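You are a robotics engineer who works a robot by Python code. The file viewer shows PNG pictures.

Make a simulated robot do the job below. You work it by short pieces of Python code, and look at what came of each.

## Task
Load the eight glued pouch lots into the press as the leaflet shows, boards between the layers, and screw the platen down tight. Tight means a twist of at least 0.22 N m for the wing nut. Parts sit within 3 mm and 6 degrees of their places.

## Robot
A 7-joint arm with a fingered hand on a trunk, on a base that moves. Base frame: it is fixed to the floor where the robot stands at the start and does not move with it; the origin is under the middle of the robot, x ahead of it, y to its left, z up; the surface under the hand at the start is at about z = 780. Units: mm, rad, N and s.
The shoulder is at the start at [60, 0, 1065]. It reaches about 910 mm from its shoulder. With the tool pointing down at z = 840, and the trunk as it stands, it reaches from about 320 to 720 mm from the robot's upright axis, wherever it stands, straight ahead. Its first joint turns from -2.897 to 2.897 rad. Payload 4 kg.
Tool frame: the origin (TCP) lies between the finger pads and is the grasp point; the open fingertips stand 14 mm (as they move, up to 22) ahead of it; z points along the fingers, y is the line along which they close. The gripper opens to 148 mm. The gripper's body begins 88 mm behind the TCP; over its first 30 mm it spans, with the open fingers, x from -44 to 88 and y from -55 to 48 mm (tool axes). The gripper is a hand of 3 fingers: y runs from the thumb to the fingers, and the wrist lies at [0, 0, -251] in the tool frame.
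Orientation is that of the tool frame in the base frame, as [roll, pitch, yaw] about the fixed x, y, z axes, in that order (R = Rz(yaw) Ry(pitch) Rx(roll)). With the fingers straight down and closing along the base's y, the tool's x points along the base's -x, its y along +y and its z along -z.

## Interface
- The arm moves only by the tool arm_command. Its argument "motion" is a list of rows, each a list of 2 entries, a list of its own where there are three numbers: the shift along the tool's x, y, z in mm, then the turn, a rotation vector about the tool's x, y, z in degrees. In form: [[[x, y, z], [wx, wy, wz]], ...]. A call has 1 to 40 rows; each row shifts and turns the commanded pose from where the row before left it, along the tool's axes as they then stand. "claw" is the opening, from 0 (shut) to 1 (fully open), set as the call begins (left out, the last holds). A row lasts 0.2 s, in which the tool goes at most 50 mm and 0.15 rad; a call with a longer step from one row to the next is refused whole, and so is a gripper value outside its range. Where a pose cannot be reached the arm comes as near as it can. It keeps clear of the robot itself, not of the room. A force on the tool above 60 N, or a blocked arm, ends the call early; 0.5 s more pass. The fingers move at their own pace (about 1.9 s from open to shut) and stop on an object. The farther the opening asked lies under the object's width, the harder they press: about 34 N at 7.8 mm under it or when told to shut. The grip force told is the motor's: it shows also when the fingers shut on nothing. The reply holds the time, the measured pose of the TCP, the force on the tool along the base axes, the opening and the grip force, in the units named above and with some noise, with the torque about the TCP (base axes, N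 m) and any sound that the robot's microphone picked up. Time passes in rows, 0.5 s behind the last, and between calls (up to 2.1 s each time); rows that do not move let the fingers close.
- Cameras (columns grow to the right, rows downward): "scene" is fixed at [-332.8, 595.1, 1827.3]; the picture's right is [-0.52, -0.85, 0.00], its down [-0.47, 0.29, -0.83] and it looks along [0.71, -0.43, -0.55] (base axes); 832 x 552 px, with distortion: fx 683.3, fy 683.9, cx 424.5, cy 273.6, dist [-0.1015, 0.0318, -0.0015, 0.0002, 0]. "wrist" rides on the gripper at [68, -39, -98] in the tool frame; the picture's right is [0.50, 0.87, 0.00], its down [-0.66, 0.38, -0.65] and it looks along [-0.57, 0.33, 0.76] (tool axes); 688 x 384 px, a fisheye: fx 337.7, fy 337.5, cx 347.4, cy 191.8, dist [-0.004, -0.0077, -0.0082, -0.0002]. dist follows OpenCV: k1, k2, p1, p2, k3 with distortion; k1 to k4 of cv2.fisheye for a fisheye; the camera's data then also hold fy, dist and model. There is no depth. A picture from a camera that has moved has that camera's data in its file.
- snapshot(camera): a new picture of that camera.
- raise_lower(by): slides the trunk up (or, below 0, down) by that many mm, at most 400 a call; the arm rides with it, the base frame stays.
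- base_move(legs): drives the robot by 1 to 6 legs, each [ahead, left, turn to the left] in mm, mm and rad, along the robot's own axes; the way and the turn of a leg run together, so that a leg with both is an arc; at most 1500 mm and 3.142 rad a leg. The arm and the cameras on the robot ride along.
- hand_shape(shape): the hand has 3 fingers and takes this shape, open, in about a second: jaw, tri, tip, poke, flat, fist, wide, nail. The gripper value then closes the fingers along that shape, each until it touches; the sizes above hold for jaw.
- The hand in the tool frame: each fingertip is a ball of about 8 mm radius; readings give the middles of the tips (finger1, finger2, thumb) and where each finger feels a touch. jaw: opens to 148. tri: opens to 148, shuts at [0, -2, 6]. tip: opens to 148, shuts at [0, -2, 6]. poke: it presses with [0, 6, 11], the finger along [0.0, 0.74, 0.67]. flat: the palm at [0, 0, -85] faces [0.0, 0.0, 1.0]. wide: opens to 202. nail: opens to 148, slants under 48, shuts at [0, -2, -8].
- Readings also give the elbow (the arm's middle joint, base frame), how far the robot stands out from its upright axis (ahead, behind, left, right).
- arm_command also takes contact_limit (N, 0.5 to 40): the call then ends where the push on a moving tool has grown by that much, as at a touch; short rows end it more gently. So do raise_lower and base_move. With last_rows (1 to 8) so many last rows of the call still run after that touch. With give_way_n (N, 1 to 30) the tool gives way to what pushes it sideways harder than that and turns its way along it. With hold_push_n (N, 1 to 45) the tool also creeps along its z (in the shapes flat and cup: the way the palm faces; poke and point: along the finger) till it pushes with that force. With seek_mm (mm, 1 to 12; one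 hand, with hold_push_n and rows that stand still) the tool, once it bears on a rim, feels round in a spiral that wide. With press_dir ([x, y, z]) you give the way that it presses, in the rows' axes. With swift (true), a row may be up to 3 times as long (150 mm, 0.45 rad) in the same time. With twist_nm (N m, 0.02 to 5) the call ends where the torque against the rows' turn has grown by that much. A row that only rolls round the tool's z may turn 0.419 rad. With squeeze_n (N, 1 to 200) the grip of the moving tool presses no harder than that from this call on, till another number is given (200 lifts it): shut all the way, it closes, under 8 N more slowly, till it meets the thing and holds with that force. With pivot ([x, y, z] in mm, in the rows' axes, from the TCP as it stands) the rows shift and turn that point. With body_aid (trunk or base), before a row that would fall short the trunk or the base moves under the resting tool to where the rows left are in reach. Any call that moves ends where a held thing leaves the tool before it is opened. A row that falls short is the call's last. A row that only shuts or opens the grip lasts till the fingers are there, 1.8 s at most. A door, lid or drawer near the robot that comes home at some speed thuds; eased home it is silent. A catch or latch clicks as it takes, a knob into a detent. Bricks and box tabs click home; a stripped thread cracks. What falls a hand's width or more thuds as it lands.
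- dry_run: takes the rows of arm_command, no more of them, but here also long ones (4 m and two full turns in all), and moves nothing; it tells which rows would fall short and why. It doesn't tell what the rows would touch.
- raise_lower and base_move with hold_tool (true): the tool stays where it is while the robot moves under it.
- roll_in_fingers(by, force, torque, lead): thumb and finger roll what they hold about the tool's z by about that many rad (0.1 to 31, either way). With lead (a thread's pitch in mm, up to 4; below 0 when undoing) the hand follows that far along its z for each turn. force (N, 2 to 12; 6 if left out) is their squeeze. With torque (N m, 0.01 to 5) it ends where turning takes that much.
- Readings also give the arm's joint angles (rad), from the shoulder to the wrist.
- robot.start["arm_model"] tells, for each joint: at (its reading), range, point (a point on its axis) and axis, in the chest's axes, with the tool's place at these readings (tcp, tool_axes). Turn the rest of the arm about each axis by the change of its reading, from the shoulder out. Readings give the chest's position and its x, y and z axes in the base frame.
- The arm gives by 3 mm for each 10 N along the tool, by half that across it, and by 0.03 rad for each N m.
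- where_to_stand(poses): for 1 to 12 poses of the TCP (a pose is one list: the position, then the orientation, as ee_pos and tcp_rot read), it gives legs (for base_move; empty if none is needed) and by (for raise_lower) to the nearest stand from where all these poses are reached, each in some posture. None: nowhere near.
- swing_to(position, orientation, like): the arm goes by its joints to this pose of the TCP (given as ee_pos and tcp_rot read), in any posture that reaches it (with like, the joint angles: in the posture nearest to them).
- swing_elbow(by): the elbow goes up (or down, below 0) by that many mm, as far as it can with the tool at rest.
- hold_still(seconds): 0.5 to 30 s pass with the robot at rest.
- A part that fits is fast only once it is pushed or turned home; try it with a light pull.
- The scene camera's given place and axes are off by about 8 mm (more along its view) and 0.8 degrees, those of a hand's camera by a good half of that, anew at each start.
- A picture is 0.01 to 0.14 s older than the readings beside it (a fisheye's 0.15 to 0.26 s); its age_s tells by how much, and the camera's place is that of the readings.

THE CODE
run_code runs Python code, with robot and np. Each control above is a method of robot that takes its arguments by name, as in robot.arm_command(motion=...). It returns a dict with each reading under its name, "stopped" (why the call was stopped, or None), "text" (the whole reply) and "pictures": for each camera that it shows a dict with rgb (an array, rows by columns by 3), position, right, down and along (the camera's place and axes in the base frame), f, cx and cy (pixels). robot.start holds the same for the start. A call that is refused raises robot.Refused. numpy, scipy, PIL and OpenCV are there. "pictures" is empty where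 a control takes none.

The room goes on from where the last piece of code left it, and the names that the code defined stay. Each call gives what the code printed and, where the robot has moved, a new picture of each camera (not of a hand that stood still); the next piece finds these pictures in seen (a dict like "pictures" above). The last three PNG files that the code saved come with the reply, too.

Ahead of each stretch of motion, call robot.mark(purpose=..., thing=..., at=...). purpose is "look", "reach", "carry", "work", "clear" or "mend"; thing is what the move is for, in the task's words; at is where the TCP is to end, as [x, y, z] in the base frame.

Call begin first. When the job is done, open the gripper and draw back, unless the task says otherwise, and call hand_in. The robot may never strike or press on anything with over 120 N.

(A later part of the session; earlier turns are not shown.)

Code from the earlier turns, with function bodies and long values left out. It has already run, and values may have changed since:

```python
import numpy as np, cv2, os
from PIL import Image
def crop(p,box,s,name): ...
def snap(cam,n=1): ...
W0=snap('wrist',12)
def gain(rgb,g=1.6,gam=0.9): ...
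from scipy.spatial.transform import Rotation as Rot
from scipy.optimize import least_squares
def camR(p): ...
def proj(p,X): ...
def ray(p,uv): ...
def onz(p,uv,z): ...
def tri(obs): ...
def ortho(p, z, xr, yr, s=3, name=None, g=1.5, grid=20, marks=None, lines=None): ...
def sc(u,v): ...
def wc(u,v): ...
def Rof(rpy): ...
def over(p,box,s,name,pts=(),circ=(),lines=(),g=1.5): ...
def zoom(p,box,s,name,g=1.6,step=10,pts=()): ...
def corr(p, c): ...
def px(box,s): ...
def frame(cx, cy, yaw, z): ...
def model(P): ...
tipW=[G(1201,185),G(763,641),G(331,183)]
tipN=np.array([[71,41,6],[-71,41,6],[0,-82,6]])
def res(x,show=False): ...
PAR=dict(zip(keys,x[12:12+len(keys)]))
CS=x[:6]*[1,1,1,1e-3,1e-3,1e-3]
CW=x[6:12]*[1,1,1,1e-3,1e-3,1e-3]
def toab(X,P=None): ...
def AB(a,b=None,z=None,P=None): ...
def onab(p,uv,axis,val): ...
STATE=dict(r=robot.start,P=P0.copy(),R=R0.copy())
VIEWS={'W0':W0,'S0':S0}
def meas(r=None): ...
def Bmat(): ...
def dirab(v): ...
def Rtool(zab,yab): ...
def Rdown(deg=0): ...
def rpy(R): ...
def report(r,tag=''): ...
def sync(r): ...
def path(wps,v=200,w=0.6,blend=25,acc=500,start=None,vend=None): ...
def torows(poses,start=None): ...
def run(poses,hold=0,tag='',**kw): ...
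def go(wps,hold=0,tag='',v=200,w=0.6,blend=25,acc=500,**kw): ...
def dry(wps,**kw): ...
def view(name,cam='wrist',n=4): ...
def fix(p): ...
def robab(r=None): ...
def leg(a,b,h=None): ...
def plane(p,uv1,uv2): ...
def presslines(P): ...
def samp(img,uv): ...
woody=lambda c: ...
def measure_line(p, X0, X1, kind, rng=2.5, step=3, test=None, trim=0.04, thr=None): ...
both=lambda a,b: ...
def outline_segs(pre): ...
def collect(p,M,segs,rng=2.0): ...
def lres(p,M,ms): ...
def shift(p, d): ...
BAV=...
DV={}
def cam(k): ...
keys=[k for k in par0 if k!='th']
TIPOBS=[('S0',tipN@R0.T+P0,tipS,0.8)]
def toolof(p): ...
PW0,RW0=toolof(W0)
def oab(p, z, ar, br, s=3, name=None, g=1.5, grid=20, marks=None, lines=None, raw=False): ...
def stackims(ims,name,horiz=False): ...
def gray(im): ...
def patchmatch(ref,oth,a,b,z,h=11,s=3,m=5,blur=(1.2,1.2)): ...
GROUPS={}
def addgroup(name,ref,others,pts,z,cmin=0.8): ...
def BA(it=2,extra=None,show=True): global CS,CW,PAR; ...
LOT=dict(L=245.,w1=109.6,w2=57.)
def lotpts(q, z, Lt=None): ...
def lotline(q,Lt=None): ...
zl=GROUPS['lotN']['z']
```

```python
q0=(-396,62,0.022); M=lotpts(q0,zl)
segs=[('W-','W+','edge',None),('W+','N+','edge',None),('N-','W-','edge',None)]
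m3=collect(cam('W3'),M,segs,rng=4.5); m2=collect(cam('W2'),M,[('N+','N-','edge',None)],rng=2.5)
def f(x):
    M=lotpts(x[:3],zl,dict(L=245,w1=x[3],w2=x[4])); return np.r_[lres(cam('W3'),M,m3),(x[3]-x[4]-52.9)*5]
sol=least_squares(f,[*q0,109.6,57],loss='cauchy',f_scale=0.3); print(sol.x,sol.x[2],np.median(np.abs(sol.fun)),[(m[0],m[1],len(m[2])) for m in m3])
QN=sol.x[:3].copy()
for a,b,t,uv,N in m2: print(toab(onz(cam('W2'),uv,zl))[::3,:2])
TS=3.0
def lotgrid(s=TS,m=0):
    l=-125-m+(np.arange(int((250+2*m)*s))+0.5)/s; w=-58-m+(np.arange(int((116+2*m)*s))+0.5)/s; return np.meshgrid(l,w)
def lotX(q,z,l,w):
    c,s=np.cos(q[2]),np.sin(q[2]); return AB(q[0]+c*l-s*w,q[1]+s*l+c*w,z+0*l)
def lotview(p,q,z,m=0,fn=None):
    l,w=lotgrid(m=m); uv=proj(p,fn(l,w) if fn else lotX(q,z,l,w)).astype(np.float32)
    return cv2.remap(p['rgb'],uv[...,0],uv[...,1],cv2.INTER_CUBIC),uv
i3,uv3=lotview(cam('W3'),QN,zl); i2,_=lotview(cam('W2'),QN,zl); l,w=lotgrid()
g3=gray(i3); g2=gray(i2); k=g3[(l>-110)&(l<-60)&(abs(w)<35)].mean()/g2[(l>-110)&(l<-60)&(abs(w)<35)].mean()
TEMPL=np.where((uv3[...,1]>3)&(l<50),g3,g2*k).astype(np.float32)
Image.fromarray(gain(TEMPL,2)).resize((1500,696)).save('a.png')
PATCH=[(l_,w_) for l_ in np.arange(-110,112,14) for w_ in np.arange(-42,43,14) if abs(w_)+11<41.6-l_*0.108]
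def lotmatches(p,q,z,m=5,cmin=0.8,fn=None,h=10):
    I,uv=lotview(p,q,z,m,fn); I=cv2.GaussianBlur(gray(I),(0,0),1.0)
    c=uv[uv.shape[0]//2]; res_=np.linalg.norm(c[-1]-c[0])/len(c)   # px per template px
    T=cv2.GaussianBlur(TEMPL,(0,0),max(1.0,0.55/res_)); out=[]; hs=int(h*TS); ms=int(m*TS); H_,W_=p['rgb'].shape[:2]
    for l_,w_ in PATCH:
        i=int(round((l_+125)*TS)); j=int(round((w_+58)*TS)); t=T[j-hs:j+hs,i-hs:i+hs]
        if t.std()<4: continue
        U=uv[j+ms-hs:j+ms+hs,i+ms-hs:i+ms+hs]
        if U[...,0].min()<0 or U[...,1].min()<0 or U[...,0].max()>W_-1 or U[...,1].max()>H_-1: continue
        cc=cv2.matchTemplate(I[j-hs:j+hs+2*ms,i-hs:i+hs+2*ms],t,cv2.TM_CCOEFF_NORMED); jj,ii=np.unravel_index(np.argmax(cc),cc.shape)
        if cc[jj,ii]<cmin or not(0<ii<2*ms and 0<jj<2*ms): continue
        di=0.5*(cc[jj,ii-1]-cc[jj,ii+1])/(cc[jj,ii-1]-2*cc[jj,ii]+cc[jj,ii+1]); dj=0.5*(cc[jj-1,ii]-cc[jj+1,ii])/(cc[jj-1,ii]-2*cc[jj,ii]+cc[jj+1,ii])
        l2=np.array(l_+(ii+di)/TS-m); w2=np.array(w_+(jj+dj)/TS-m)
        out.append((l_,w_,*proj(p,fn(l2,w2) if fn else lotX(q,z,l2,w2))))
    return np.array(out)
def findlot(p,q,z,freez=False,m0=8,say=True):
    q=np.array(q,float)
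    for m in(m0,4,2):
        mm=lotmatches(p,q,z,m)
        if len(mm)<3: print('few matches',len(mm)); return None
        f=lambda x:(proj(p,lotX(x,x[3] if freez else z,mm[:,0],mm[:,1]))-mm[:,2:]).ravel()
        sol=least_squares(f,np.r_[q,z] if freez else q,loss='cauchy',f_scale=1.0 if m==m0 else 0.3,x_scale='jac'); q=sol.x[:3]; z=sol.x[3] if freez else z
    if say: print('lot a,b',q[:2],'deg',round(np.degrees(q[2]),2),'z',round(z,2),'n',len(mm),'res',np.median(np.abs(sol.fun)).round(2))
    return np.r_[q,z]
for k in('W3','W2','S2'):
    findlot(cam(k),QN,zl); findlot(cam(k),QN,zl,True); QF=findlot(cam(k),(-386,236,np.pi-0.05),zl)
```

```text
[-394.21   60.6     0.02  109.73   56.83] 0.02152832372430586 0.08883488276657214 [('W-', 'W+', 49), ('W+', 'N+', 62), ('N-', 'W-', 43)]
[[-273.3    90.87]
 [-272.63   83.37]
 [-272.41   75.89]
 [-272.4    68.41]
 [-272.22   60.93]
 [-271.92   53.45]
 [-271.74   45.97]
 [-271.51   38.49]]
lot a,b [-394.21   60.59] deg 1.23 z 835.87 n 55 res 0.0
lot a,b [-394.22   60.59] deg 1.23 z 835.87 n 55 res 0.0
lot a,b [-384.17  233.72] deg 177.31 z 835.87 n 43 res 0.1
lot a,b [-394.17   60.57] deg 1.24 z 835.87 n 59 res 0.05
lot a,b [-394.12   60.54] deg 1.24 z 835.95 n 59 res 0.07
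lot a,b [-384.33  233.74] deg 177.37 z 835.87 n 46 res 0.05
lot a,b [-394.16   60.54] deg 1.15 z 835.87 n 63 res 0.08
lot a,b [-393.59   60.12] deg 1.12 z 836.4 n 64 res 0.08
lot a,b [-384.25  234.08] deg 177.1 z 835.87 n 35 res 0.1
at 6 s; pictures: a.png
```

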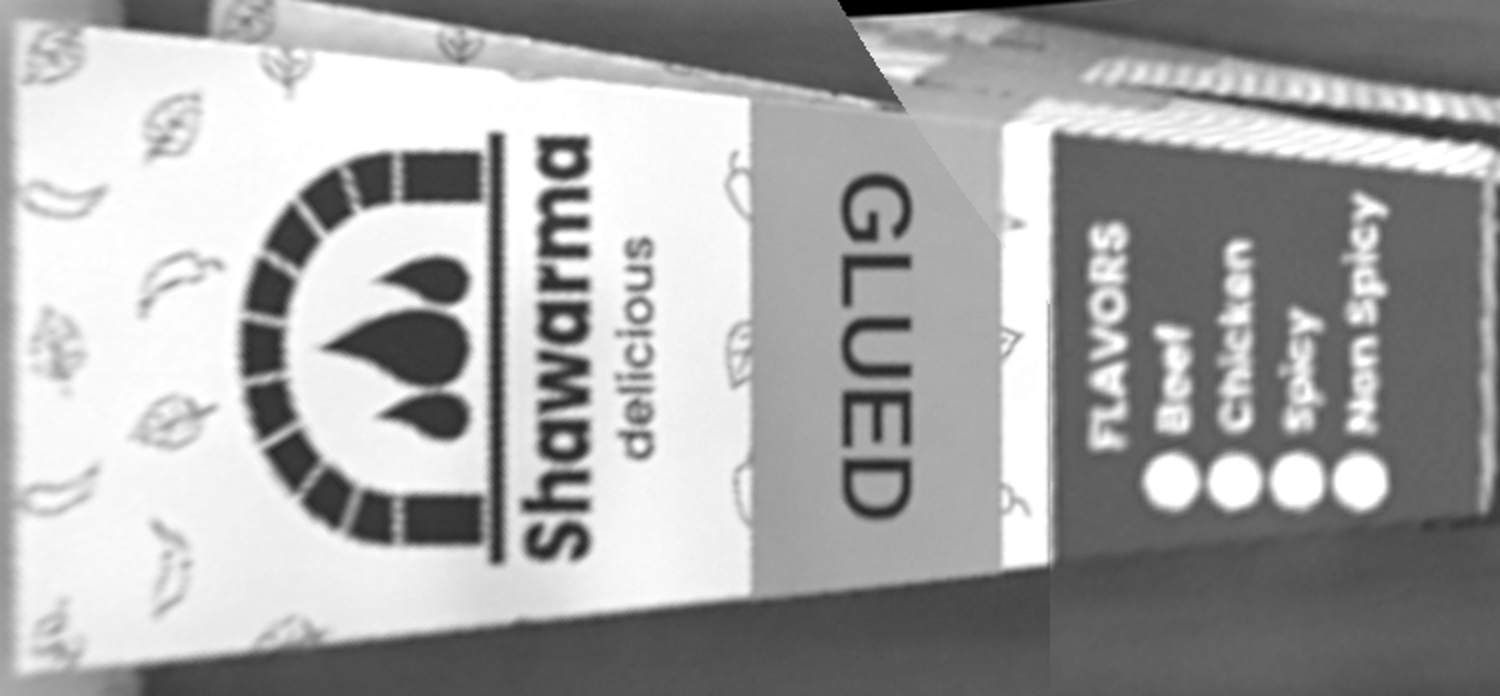

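```python
def toolpose(k): return toolof(shift(VIEWS[k],DV[k]) if k in DV else VIEWS[k])
def lotgrasp(q,ztop,dz=1.7,cl=-10.):
    sg=1 if np.cos(q[2])>0 else -1; c,s=np.cos(q[2]),np.sin(q[2]); rot=lambda l,w:np.array([c*l-s*w,s*l+c*w])
    r_=(98.92-2*0.1074*cl)/1.4769; cw=(49.46-r_/2-0.1074*cl)/0.9942
    p=np.array(q[:2])+rot(cl,sg*cw); n=rot(0.1074,sg*0.9942)
    return AB(p[0],p[1],ztop+dz),Rtool((0,0,-1),(n[0],n[1],0))
STATE['P'],STATE['R']=toolpose('W3'); print(toab(STATE['P']),np.degrees(Rot.from_matrix(STATE['R']@Rdown(5).T).as_rotvec()))
Pg,Rg=lotgrasp(QN,zl); print(toab(Pg))
r=go([(Pg+[0,0,22],Rg)],claw=0.88,v=120); print(r['fingertips'])
```

```text
[-401.14   70.03  895.5 ] [-0.08  0.03  0.39]
[-404.56   76.79  837.57]
 t 7.6 stop None | abz [-405.2    78.17  860.3 ] err [ 1.5  -0.25  0.73] [-0.12 -0.01 -0.12] | F [0.3, 0.1, 0.7] T [0.04, 0.0, -0.01] | w 127.2 0.0
    ["joints allow a turn about the tool's z of: [4.363, -2.967]"]
[[55.7, 32.5, 7.6], [-55.5, 33.1, 7.1], [0.2, -69.2, 7.1]]
at 8 s; pictures: scene, wrist
```

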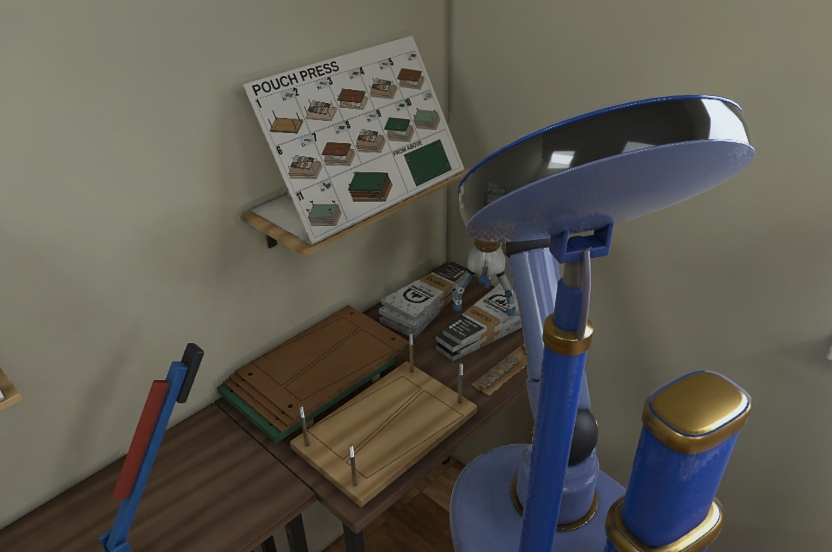

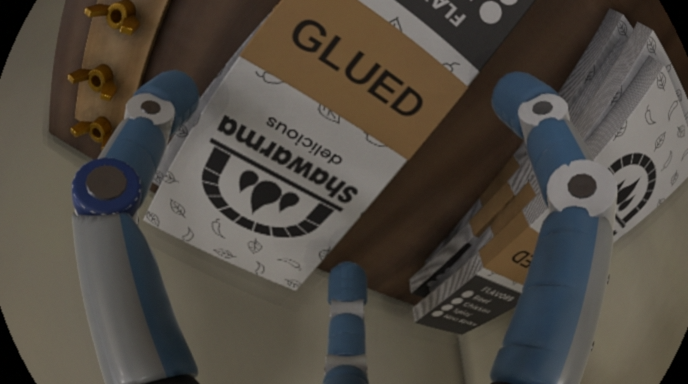

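```python
print(r['text'])
view('W4'); view('S4','scene',6)
def localize(k,lots=(),segs=None,show=True,rng=2.5):
    # camera pose of view k from known lots (q,z) and the press outlines; sets DV[k]
    DV.setdefault(k,np.zeros(6)); M=model(PAR); p0=fix(VIEWS[k])
    for m in(5,2):
        p=cam(k); mm=[(q,z,lotmatches(p,q,z,m)) for q,z in lots]; mm=[t for t in mm if len(t[2])]; ms=collect(p,M,segs,rng=rng if m==5 else 1.5) if segs else []
        def f(d):
            p=shift(p0,d); return np.concatenate([(proj(p,lotX(q,z,t[:,0],t[:,1]))-t[:,2:]).ravel()/0.3 for q,z,t in mm]+[lres(p,M,ms)/0.3,d/[1.2,1.2,0.8,0.8,0.8,1.5]])
        sol=least_squares(f,DV[k],loss='soft_l1'); DV[k]=sol.x
    P,R=toolpose(k)
    if show: print(k,'n',[len(t[2]) for t in mm],sum(len(m[2]) for m in ms),'res',(0.3*np.median(np.abs(sol.fun))).round(2),'D',DV[k],'tool abz',toab(P),'vs cmd',toab(P)-toab(STATE['P']),np.degrees(Rot.from_matrix(R@STATE['R'].T).as_rotvec()))
    return P,R
QF=findlot(cam('W2'),(-386,236,np.pi-0.05),zl)[:3]
P,R=localize('W4',[(QN,zl),(QF,zl)])
T=np.array(r['fingertips'])@R.T+P
over(cam('W4'),(0,0,688,384),2.2,'a.png',circ=[(t,8) for t in T],g=1.8)
over(cam('S4'),(440,225,540,335),10,'b.png',circ=[(t,8) for t in T],g=1.8)
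```

```text
clock: 7.6
ee_pos: [732.2, -208.3, 860.3]
tcp_rot: [-3.141, 0.002, 1.924]
wrist_force: [0.3, 0.1, 0.7]
wrist_torque: [0.04, 0.0, -0.01]
width: 127.2
gripper_force: 0.0
shape: jaw
fingertips: [[55.7, 32.5, 7.6], [-55.5, 33.1, 7.1], [0.2, -69.2, 7.1]]
joint angles: [0.244, 0.579, -0.173, 1.428, 0.103, 1.141, -0.785]
elbow: [449.4, -80.4, 1210.5]
joints allow a turn about the tool's z of: [4.363, -2.967]
trunk travel left (down, up): [-385.0, 205.0]
robot x, y, heading: [180.7, -22.4, 0.003]
stands out: [617.0, 327.0, 320.0, 286.0]
chest position: [182.0, -25.3, 951.2]
chest axes: [[1.0, 0.0016, 0.0], [-0.0016, 1.0, 0.0], [0.0, 0.0, 1.0]]
lot a,b [-384.33  233.74] deg 177.37 z 835.87 n 46 res 0.05
W4 n [54, 39] 0 res 0.07 D [-0.07 -0.62 -0.07 -1.55 -0.9   4.54] tool abz [-404.57   77.1   859.96] vs cmd [-0.01  0.31  0.39] [-0.11 -0.03  0.01]
at 8 s; pictures: a.png, b.png
```

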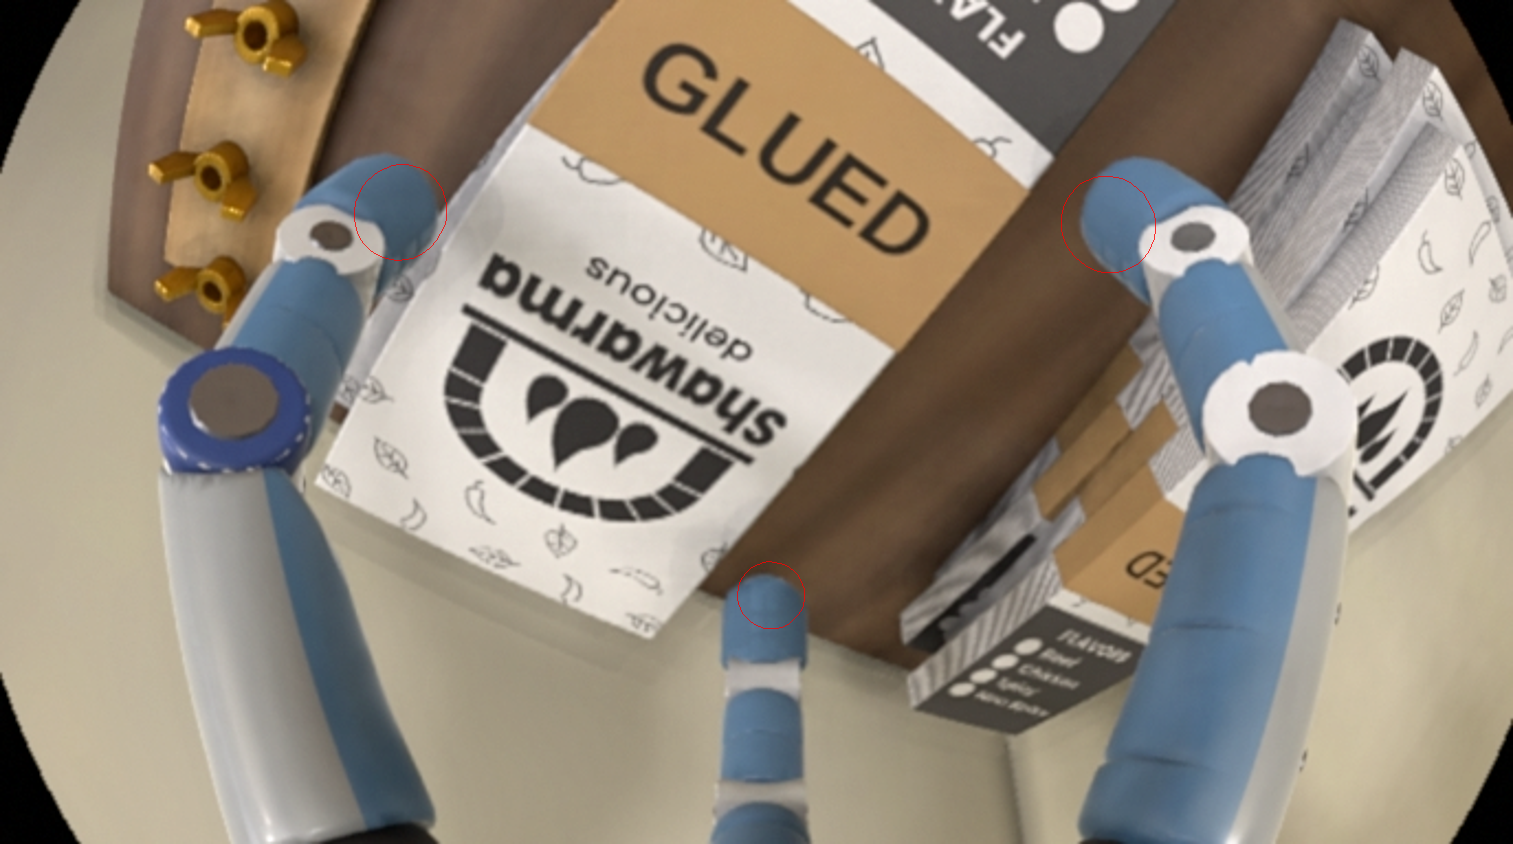

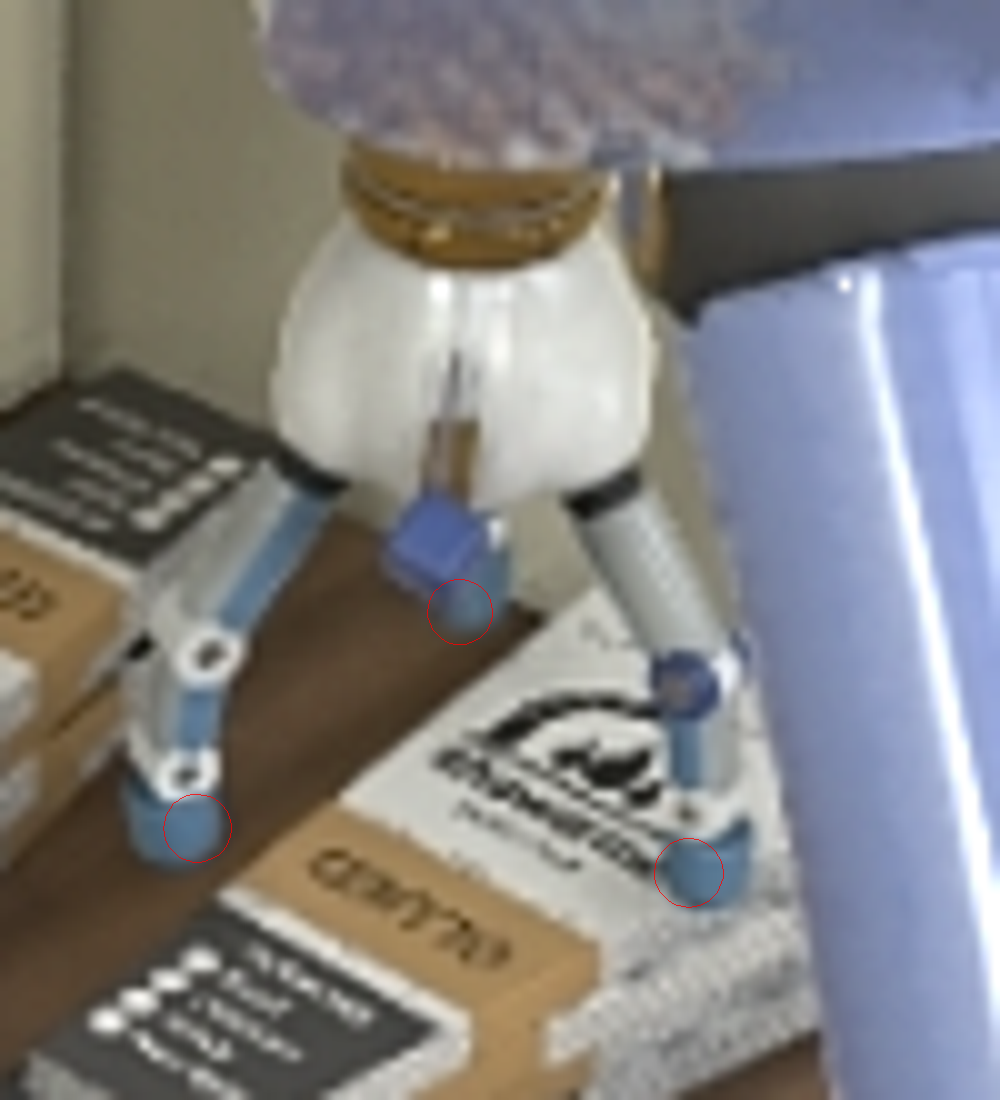

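```python
STATE['P'],STATE['R']=P,R
Pg,Rg=lotgrasp(QN,zl,dz=2.5)
r=go([(Pg,Rg)],claw=0.98,v=30,acc=100,contact_limit=4); print(r['fingertips'],r['text'][-300:] if r['stopped'] else '')
if not r['stopped']:
    r=run([],hold=3,claw=0.0,squeeze_n=15); print(r['text'])
    view('W5')
```

```text
t 8.9 stop None | abz [-403.51   78.43  836.6 ] err [ 1.3   1.45 -1.77] [-0.12 -0.01 -0.12] | F [-0.2, -0.4, 0.2] T [-0.01, -0.03, 0.01] | w 144.3 0.1
    ["joints allow a turn about the tool's z of: [4.363, -2.967]"]
[[68.2, 39.4, 5.8], [-69.4, 39.7, 6.3], [-0.1, -81.2, 5.7]] 
 t 11.0 stop None | abz [-403.66   78.6   837.  ] err [ 1.5   1.35 -1.37] [-0.12 -0.01 -0.12] | F [0.4, -0.2, 0.7] T [0.02, -0.01, 0.01] | w 110.1 0.2
    ['mean force: [0.12, -0.08, -0.25]', 'touch: [-, [-49.3, 22.8, 4.8], [-0.8, -63.9, 3.8]]', "joints allow a turn about the tool's z of: [4.363, -2.967]"]
clock: 11.0
ee_pos: [732.2, -206.7, 837.0]
tcp_rot: [-3.141, 0.002, 1.924]
wrist_force: [0.4, -0.2, 0.7]
mean force: [0.12, -0.08, -0.25]
wrist_torque: [0.02, -0.01, 0.01]
width: 110.1
gripper_force: 0.2
shape: jaw
fingertips: [[54.9, 32.5, 6.0], [-49.1, 29.3, 4.4], [-0.4, -70.5, 6.0]]
touch: [-, [-49.3, 22.8, 4.8], [-0.8, -63.9, 3.8]]
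joint angles: [0.244, 0.602, -0.169, 1.463, 0.106, 1.084, -0.787]
elbow: [453.0, -80.0, 1209.3]
joints allow a turn about the tool's z of: [4.363, -2.967]
trunk travel left (down, up): [-385.0, 205.0]
robot x, y, heading: [180.7, -22.4, 0.003]
stands out: [618.0, 327.0, 320.0, 286.0]
chest position: [182.1, -25.3, 951.2]
chest axes: [[1.0, 0.0016, -0.0001], [-0.0016, 1.0, 0.0], [0.0001, 0.0, 1.0]]
at 11 s; pictures: scene, wrist
```

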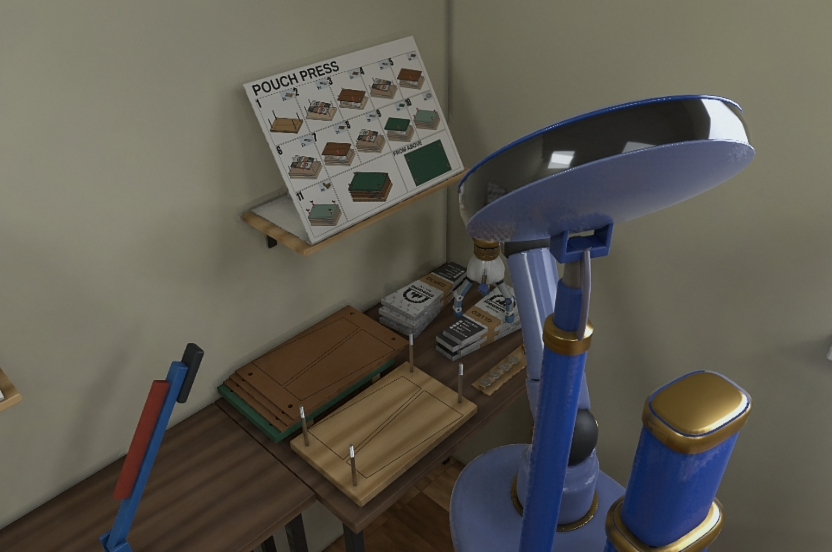

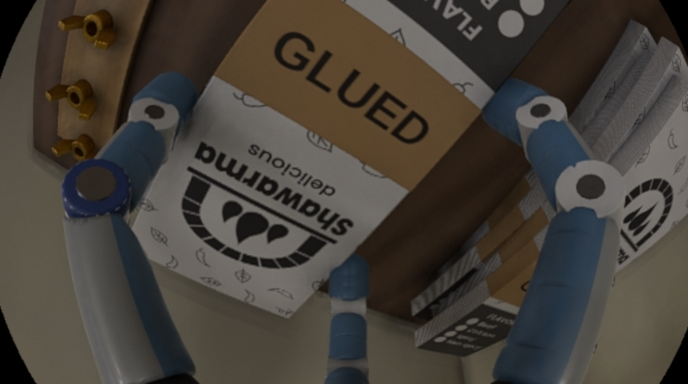

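```python
P,R=localize('W5',[(QF,zl)]); findlot(cam('W5'),QN,zl,True)
r=robot.hold_still(seconds=0.6); STATE['r']=r; print(r['text'])
view('W6'); P,R=localize('W6',[(QF,zl)]); q=findlot(cam('W6'),QN,zl,True)
T=np.array(r['fingertips'])@R.T+P
over(cam('W6'),(0,0,688,384),2.2,'a.png',circ=[(t,8) for t in T],g=1.8,lines=[[lotpts(q,zl)[k] for k in('W-','W+','N+','N-','W-')]])
```

```text
W5 n [30] 0 res 0.07 D [-0.33  0.36 -1.29 -2.2   0.13  2.09] tool abz [-403.93   77.18  837.83] vs cmd [ 0.63  0.39 -0.54] [-0.17 -0.16  0.07]
lot a,b [-393.97   58.6 ] deg 1.36 z 835.82 n 55 res 0.06
clock: 11.6
ee_pos: [732.2, -206.7, 837.0]
tcp_rot: [-3.141, 0.002, 1.924]
wrist_force: [0.3, -0.1, -0.6]
mean force: [0.09, 0.01, 0.11]
wrist_torque: [0.04, 0.0, 0.01]
width: 108.2
gripper_force: 0.1
shape: jaw
fingertips: [[54.9, 32.5, 6.0], [-45.5, 29.1, 4.7], [0.6, -71.4, 5.3]]
touch: [-, [-46.0, 21.8, 5.1], [-1.0, -65.2, 3.5]]
joint angles: [0.244, 0.602, -0.169, 1.463, 0.106, 1.084, -0.787]
elbow: [453.0, -80.0, 1209.3]
trunk travel left (down, up): [-385.0, 205.0]
robot x, y, heading: [180.7, -22.4, 0.003]
stands out: [618.0, 327.0, 320.0, 286.0]
chest position: [182.1, -25.3, 951.2]
chest axes: [[1.0, 0.0016, -0.0001], [-0.0016, 1.0, 0.0], [0.0001, 0.0, 1.0]]
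W6 n [29] 0 res 0.06 D [-0.35  0.33 -1.33 -2.08  0.1   2.3 ] tool abz [-403.95   77.16  837.78] vs cmd [ 0.61  0.37 -0.59] [-0.17 -0.16  0.07]
lot a,b [-393.78   57.55] deg 1.36 z 835.77 n 52 res 0.05
at 12 s; pictures: scene, wrist, a.png
```

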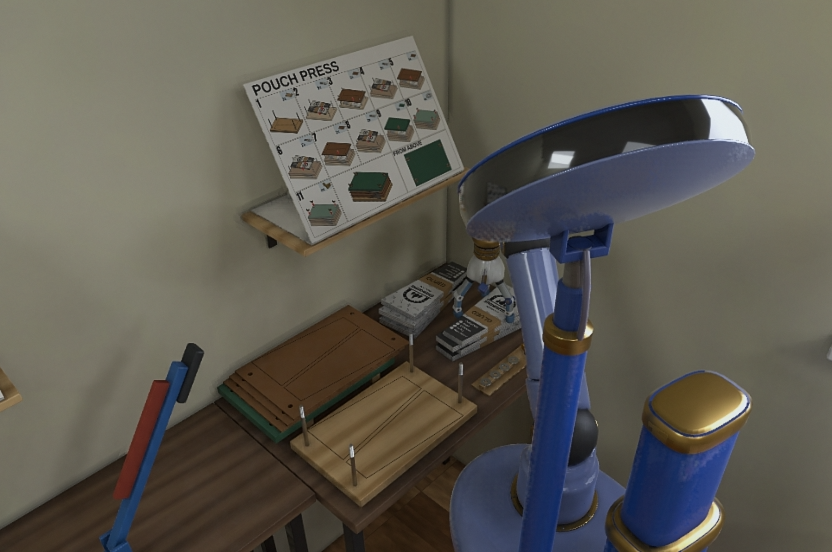

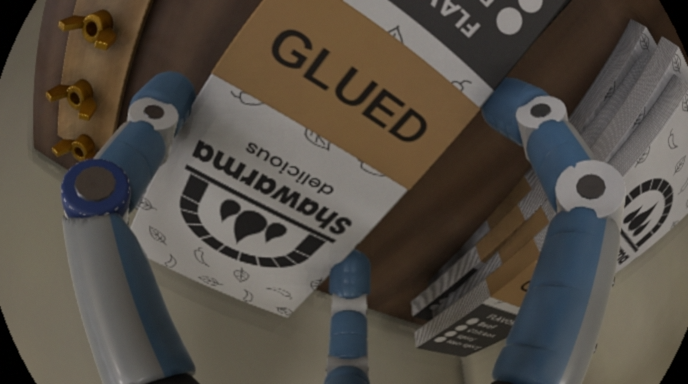

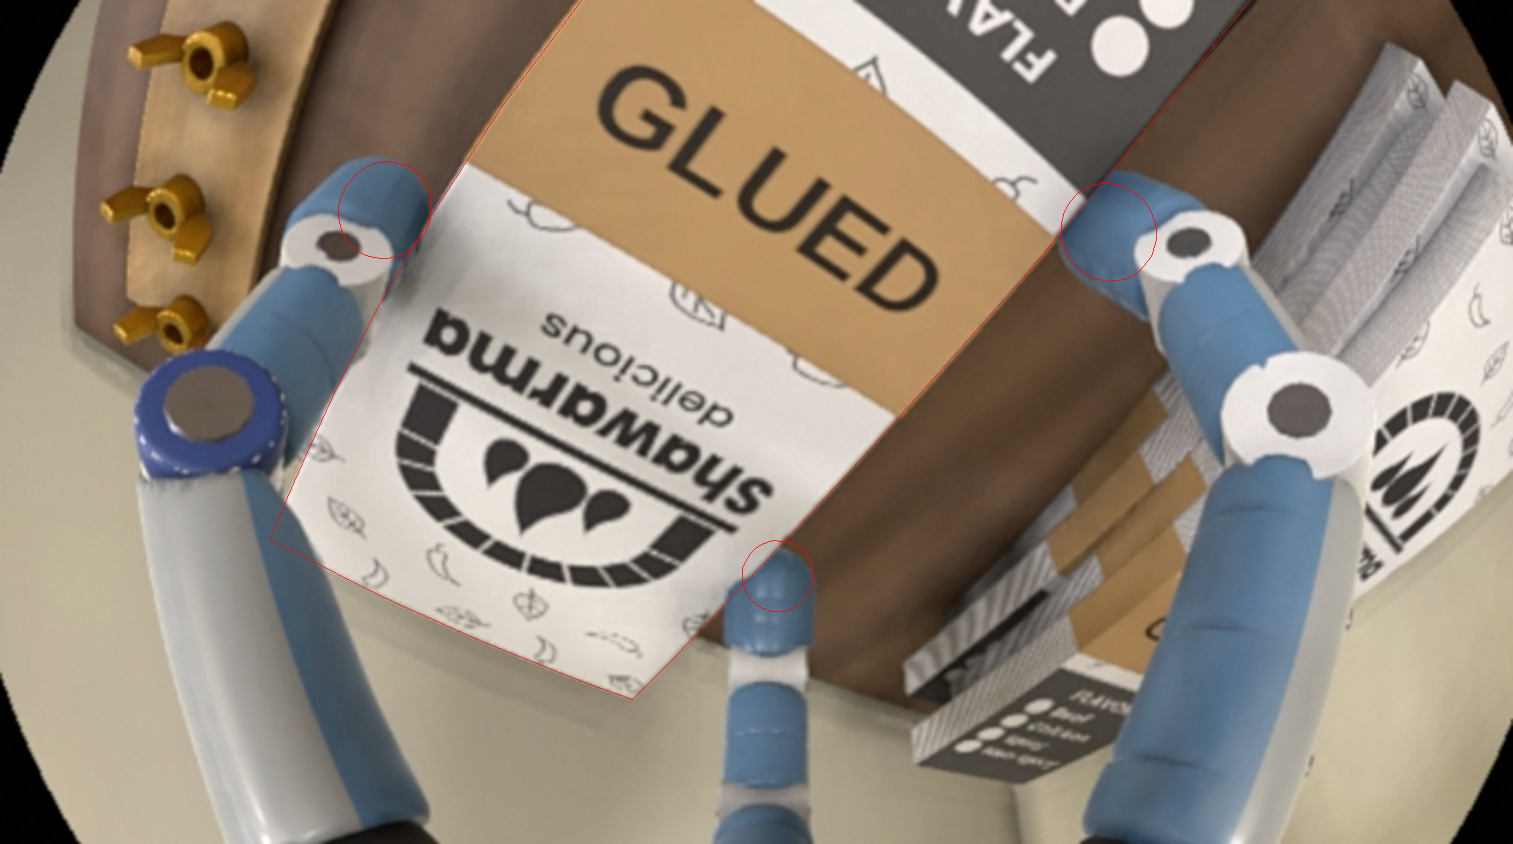

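```python
def fing(r): 
    t=[l for l in r['text'].split('\n') if l.startswith(('touch','mean force'))]; print('   tips',r['fingertips'],t)
_run=run
def run(poses,hold=0,tag='',**kw):
    poses=list(poses)+[poses[-1] if len(poses) else (STATE['P'],STATE['R'])]*hold
    for i in range(0,len(poses),40):
        ch=poses[i:i+40]; r=robot.arm_command(motion=torows(ch),**kw); STATE['r']=r
        STATE['P'],STATE['R']=ch[-1]
        report(r,tag)
        if r['stopped'] or any(k in kw for k in('hold_push_n','give_way_n')): sync(r)
        extra=[l for l in r['text'].split('\n') if l.split(':')[0] not in robot.start and not l.startswith('joints allow')]
        print('    tips',r['fingertips'],extra)
        if r['stopped']: break
    return r
r=run([],hold=5,claw=0.0,squeeze_n=15)
view('W7'); q=findlot(cam('W7'),q[:3],zl,True)
```

```text
t 13.1 stop None | abz [-403.56   78.62  836.7 ] err [ 1.5   1.45 -1.67] [-0.08 -0.13 -0.12] | F [0.4, 0.3, 0.4] T [0.01, -0.02, -0.01] | w 90.0 14.8
    tips [[39.6, 28.4, 6.6], [-34.8, 28.9, 5.2], [-0.3, -68.6, 4.5]] ['mean force: [0.29, -0.04, 0.24]', 'touch: [[40.2, 22.5, 6.3], [-35.0, 24.0, 5.0], [-1.6, -64.6, 3.1]]']
lot a,b [-393.21   58.83] deg 0.45 z 836.84 n 54 res 0.07
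at 13 s; pictures: scene, wrist
```

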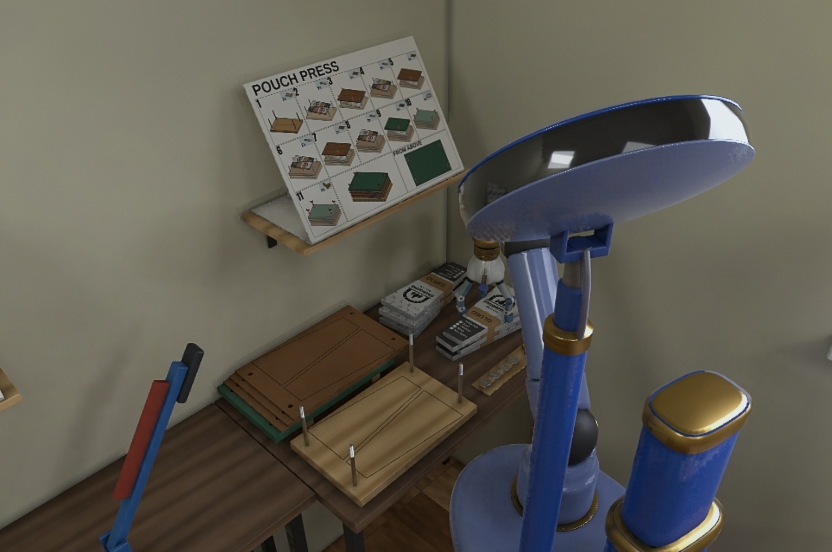

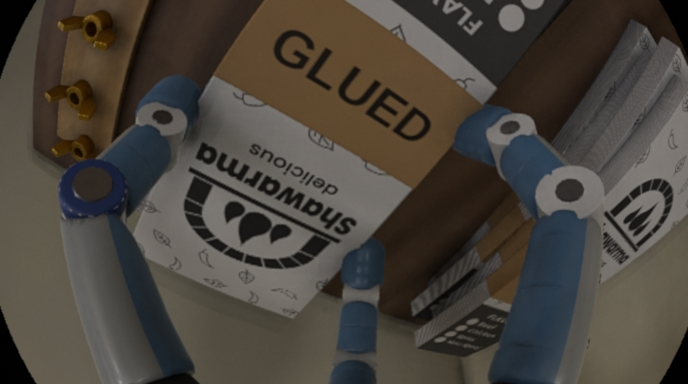

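```python
def lotinhand(k,Tl0):
    # 6-dof pose of the lot's top (centre, axes l,w,n) in the tool frame
    p=cam(k); P,R=toolpose(k); c,Rl=Tl0
    for m in(6,3,2):
        mk=lambda c,Rl:(lambda l,w:P+(c+l[...,None]*Rl[:,0]+w[...,None]*Rl[:,1])@R.T)
        mm=lotmatches(p,None,None,m,fn=mk(c,Rl))
        f=lambda x:(proj(p,mk(c+x[:3],Rot.from_rotvec(x[3:]*1e-3).as_matrix()@Rl)(mm[:,0],mm[:,1]))-mm[:,2:]).ravel()
        sol=least_squares(f,np.zeros(6),loss='cauchy',f_scale=1 if m==6 else 0.3); c=c+sol.x[:3]; Rl=Rot.from_rotvec(sol.x[3:]*1e-3).as_matrix()@Rl
    print('in hand',c,'l',Rl[:,0].round(4).tolist(),'w',Rl[:,1].round(4).tolist(),'n',len(mm),'res',np.median(np.abs(sol.fun)).round(2))
    return c,Rl
def lotframe(q,z):
    c,s=np.cos(q[2]),np.sin(q[2]); el=dirab((c,s,0)); ew=dirab((-s,c,0)); return AB(q[0],q[1],z),np.c_[el,ew,np.cross(el,ew)]
def rel(P,R,F): return R.T@(F[0]-P),R.T@F[1]
def toolfor(F,Tl):
    R=F[1]@Tl[1].T; return F[0]-R@Tl[0],R
LT=12.6
P,R=localize('W7',[(QF,zl)]); STATE['P'],STATE['R']=P,R
Tl=lotinhand('W7',rel(P,R,lotframe(q[:3],zl)))
TN=(0,-45.9,0); TF=(0,45.9,np.pi)
Pp,Rp=toolfor(lotframe(TN,PAR['z']+LT),Tl); print(toab(Pp))
robot.mark(purpose='carry',thing='first pouch lot to the near outline',at=Pp.tolist())
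a0=toab(P)
r=go([(P+[0,0,25],R),(AB(a0[0]+40,35,935),R),(AB(-250,0,948),Rp),(Pp+[0,0,128],Rp),(Pp+[0,0,25],Rp)],v=210,blend=30,hold=2)
view('W8')
```

```text
W7 n [31] 0 res 0.06 D [-0.46  0.22 -1.32 -2.09  0.16  1.91] tool abz [-403.91   77.05  837.45] vs cmd [ 0.65  0.26 -0.92] [-0.15 -0.23  0.04]
in hand [ 12.57 -17.62   1.52] l [0.9958, 0.0919, -0.0039] w [-0.0919, 0.9958, 0.0019] n 54 res 0.04
[-10.89 -27.21 818.28]
 t 16.8 stop None | abz [ -9.82 -24.97 845.9 ] err [1.87 1.63 2.62] [ 0.17  0.2  -0.46] | F [0.3, -0.3, -1.4] T [0.03, -0.04, 0.0] | w 89.4 15.2
    tips [[41.9, 25.0, 6.5], [-35.9, 26.9, 5.2], [0.1, -70.3, 3.9]] ['mean force: [0.23, -0.2, -1.27]', 'touch: [[40.7, 20.6, 7.2], [-36.0, 21.9, 4.5], [-0.4, -66.3, 2.7]]']
at 17 s; pictures: scene, wrist
```

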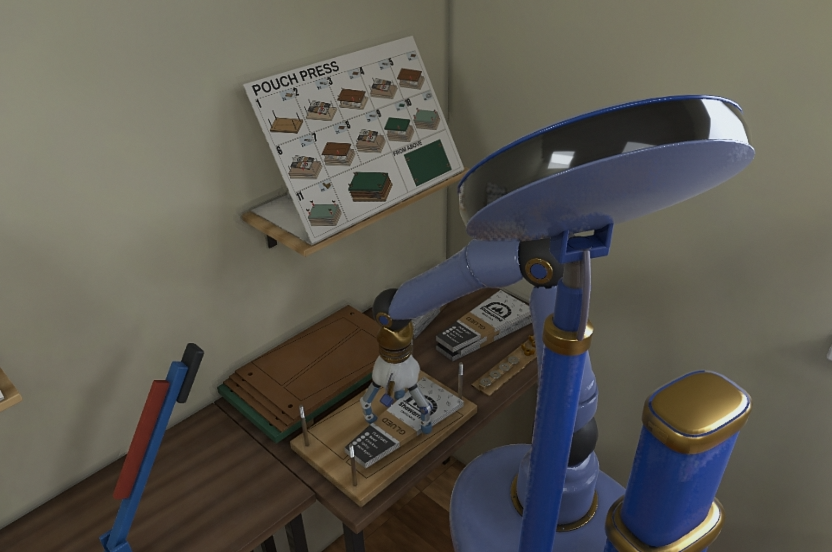

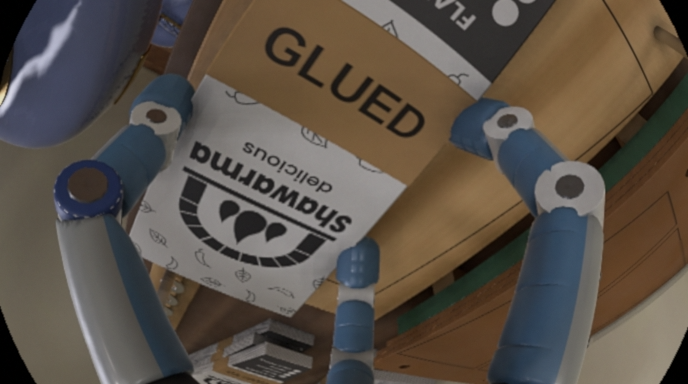

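```python
view('S8','scene',6)
segF=[s for s in outline_segs('o') if s[0][1]=='F']
P,R=localize('W8',[],segF+outline_segs('bo'),rng=5)
BAV['W8']=dict(segs=segF+outline_segs('bo'),pts={}); BA(1)
P,R=localize('W8',[],segF+outline_segs('bo'))
Tl=lotinhand('W8',Tl); c=P+R@Tl[0]; el=R@Tl[1][:,0]; print('lot now',toab(c),np.degrees(np.arctan2(*(Bmat().T@el)[1::-1])))
findlot(cam('S8'),(*toab(c)[:2],0),c[2])
over(cam('W8'),(330,0,688,384),4,'a.png',lines=presslines(PAR),g=1.8)
```

```text
W8 n [] 293 res 0.07 D [ 1.27  1.51 -0.02 -2.91  1.32 -1.98] tool abz [-10.09 -24.58 846.65] vs cmd [0.8  2.62 3.37] [ 0.04  0.22 -0.38]
S0 345 lines 0.04 pts 0.22 1.14 None
W0 457 lines 0.07 pts 0.27 0.94 [-0.76 -0.63 -0.14 -0.56 -0.12  0.8 ]
W1 465 lines 0.07 pts 0.36 0.94 [ 0.21 -0.71  1.38  0.42 -0.05  1.02]
W2 461 lines 0.04 pts 0.5 1.48 [ 0.72 -0.32 -0.86  2.06  1.41 -1.11]
S2 348 lines 0.04 pts 0.0 0.0 None
W3 0 lines None pts 0.0 0.0 [-0.93  1.49 -0.35 -0.17  0.   -0.02]
W8 294 lines 0.07 pts 0.0 0.0 [ 0.66  0.6   0.11 -1.56  1.07 -1.07]
   lotN S0 10 0.03   lotN W0 9 0.06   lotN W1 11 0.05   lotN W2 17 0.05   lotN S2 17 0.05   lotN W3 13 0.05   lotF S0 6 0.04   lotF W0 4 0.07   lotF W1 3 0.05   lotF W2 4 0.06   lotF S2 4 0.03   lotF W3 6 0.05
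CS [-0.78  6.37 12.81 -2.73 -6.62  3.3 ] [2.69 1.33 3.44 0.81 2.08 1.46] 
CW [  2.09  -1.64   0.01  -0.33 -13.72  -5.39] [0.56 0.57 0.86 0.6  1.73 1.96]
cx=548.4(0.8) cy=161.4(0.8) yaw=0.2701(0.0) z=804.4(1.0) Lh=164.0(0.5) Wh=103.5(0.4) sa=146.7(0.4) sb=69.8(0.2) sh=106.0(0.4) ol=122.3(0.3) o1=100.7(0.3) o2=9.2(0.1) o3=17.7(0.1) o4=74.4(0.2) bt=18.3(1.0) bx=772.2(1.1) by=194.4(1.0) byaw=0.2705(0.0) bz=833.2(1.0) bL=163.9(0.7) bW=103.0(0.8) lotN=836.2(1.0) lotF=836.2(1.0)
W8 n [] 294 res 0.06 D [ 0.63  0.71 -0.02 -1.75  0.58 -1.22] tool abz [-10.59 -24.64 846.64] vs cmd [0.32 1.94 3.35] [ 0.11  0.18 -0.34]
in hand [ 12.81 -20.03   1.02] l [0.9963, 0.0856, -0.0048] w [-0.0856, 0.9963, 0.0121] n 52 res 0.05
lot now [  0.47 -45.68 845.62] 0.027764250284175673
lot a,b [  0.8  -46.08] deg 0.05 z 845.62 n 50 res 0.11
at 17 s; pictures: a.png
```

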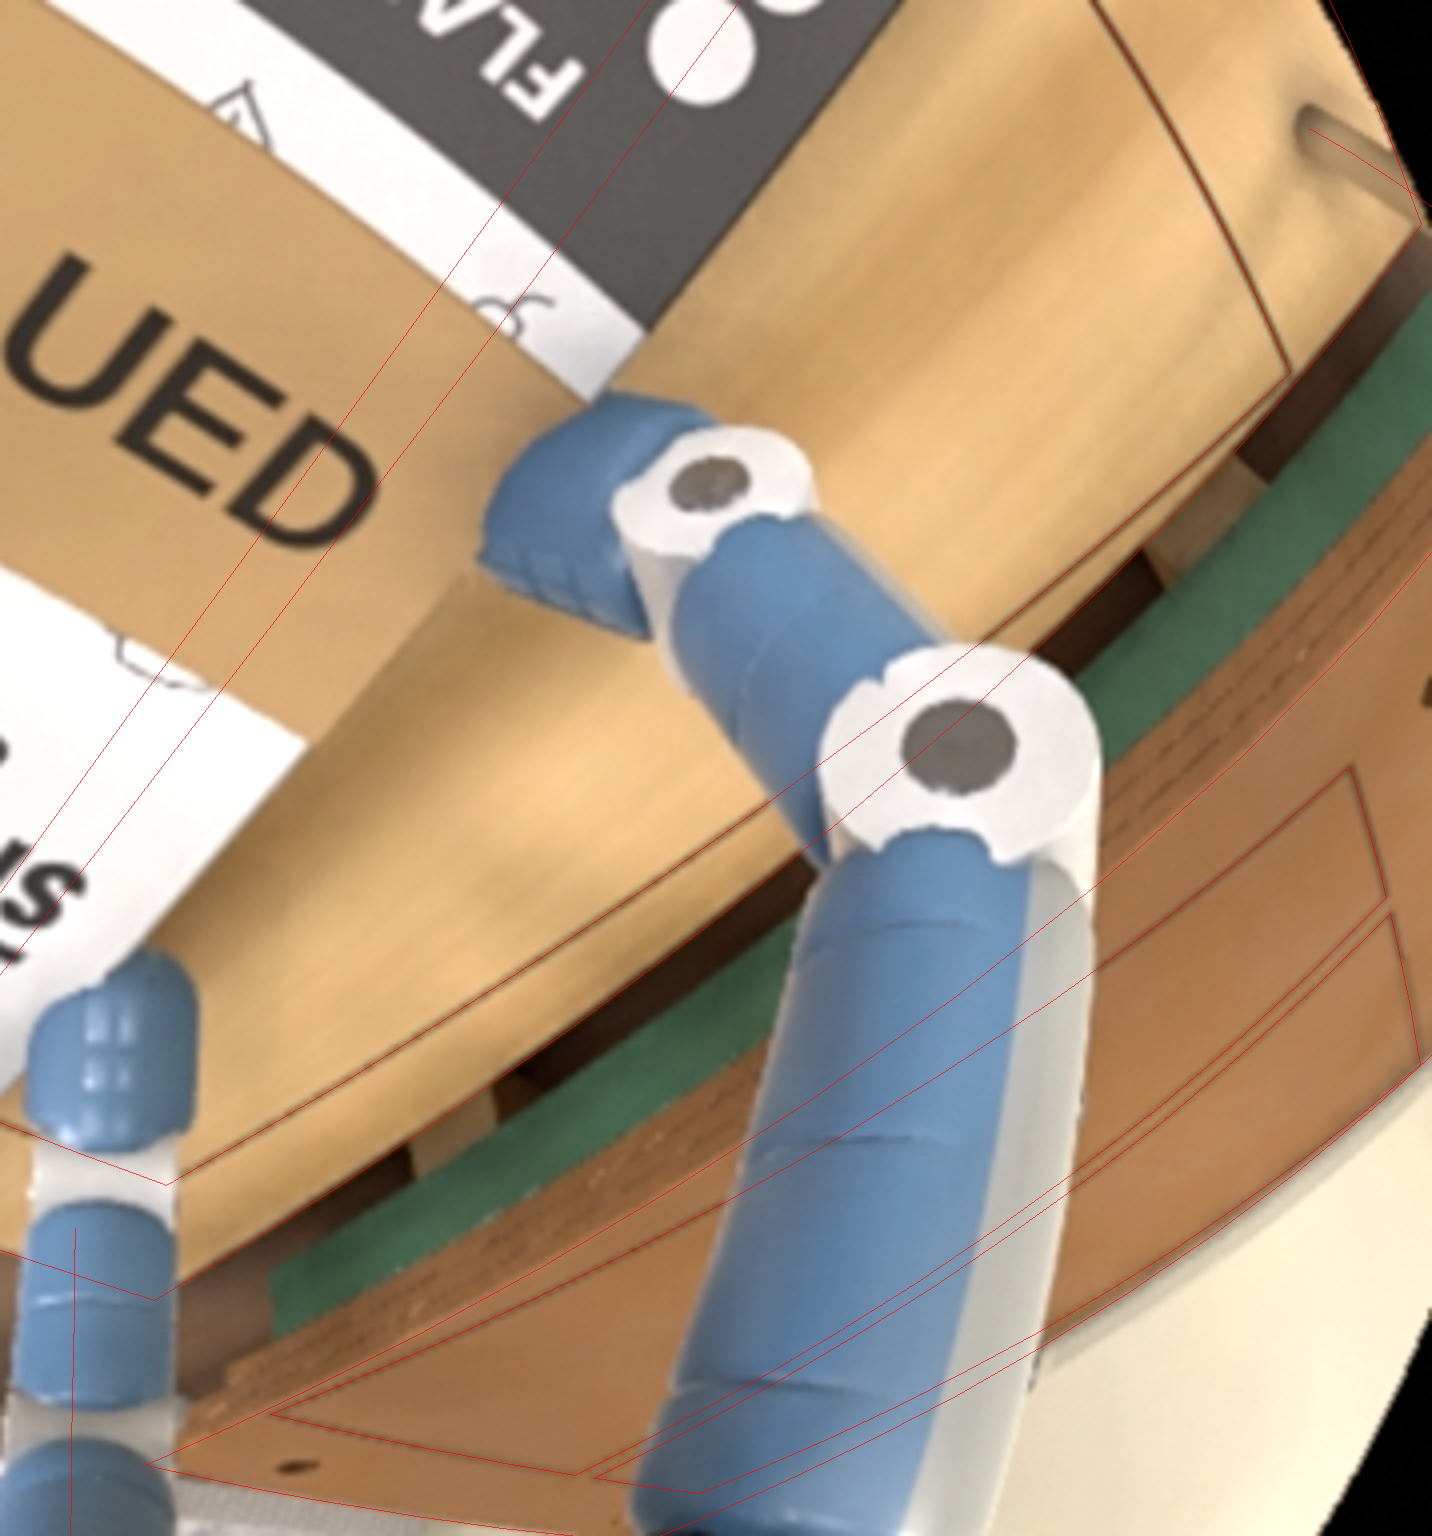

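```python
STATE['P'],STATE['R']=P,R
Pp,Rp=toolfor(lotframe(TN,PAR['z']+LT),Tl); print(toab(Pp))
r=go([(Pp+[0,0,6],Rp),(Pp+[0,0,-3],Rp)],v=25,acc=150,blend=3,contact_limit=2.5)
view('W9'); P,R=localize('W9',[],segF+outline_segs('bo')); q=findlot(cam('W9'),TN,PAR['z']+LT,True)
```

```text
[-11.04 -24.86 818.31]
 t 18.9 stop stopped in row 7: the force on the tool changed by as much as was asked; the commanded pose now lies on the row's line, as far along as the tool got | abz [-11.21 -23.89 820.6 ] err [0.99 0.09 5.29] [ 0.28  0.05 -0.15] | F [-0.6, 0.1, 0.0] T [-0.02, 0.0, 0.03] | w 89.9 14.8
    tips [[41.9, 25.0, 6.5], [-35.2, 26.4, 5.0], [0.1, -70.3, 3.9]] ['touch: [[42.9, 19.3, 6.3], [-35.0, 22.3, 4.7], [-0.3, -65.6, 2.4]]', "stopped in row 7: the force on the tool changed by as much as was asked; the commanded pose now lies on the row's line, as far along as the tool got"]
W9 n [] 231 res 0.12 D [-1.24  0.23  3.24  0.93  3.32  5.71] tool abz [-10.86 -24.94 820.73] vs cmd [ 0.35 -1.05  0.13] [0.01 0.25 0.44]
lot a,b [  0.15 -46.42] deg -0.54 z 819.28 n 52 res 0.08
at 19 s; pictures: scene, wrist
```

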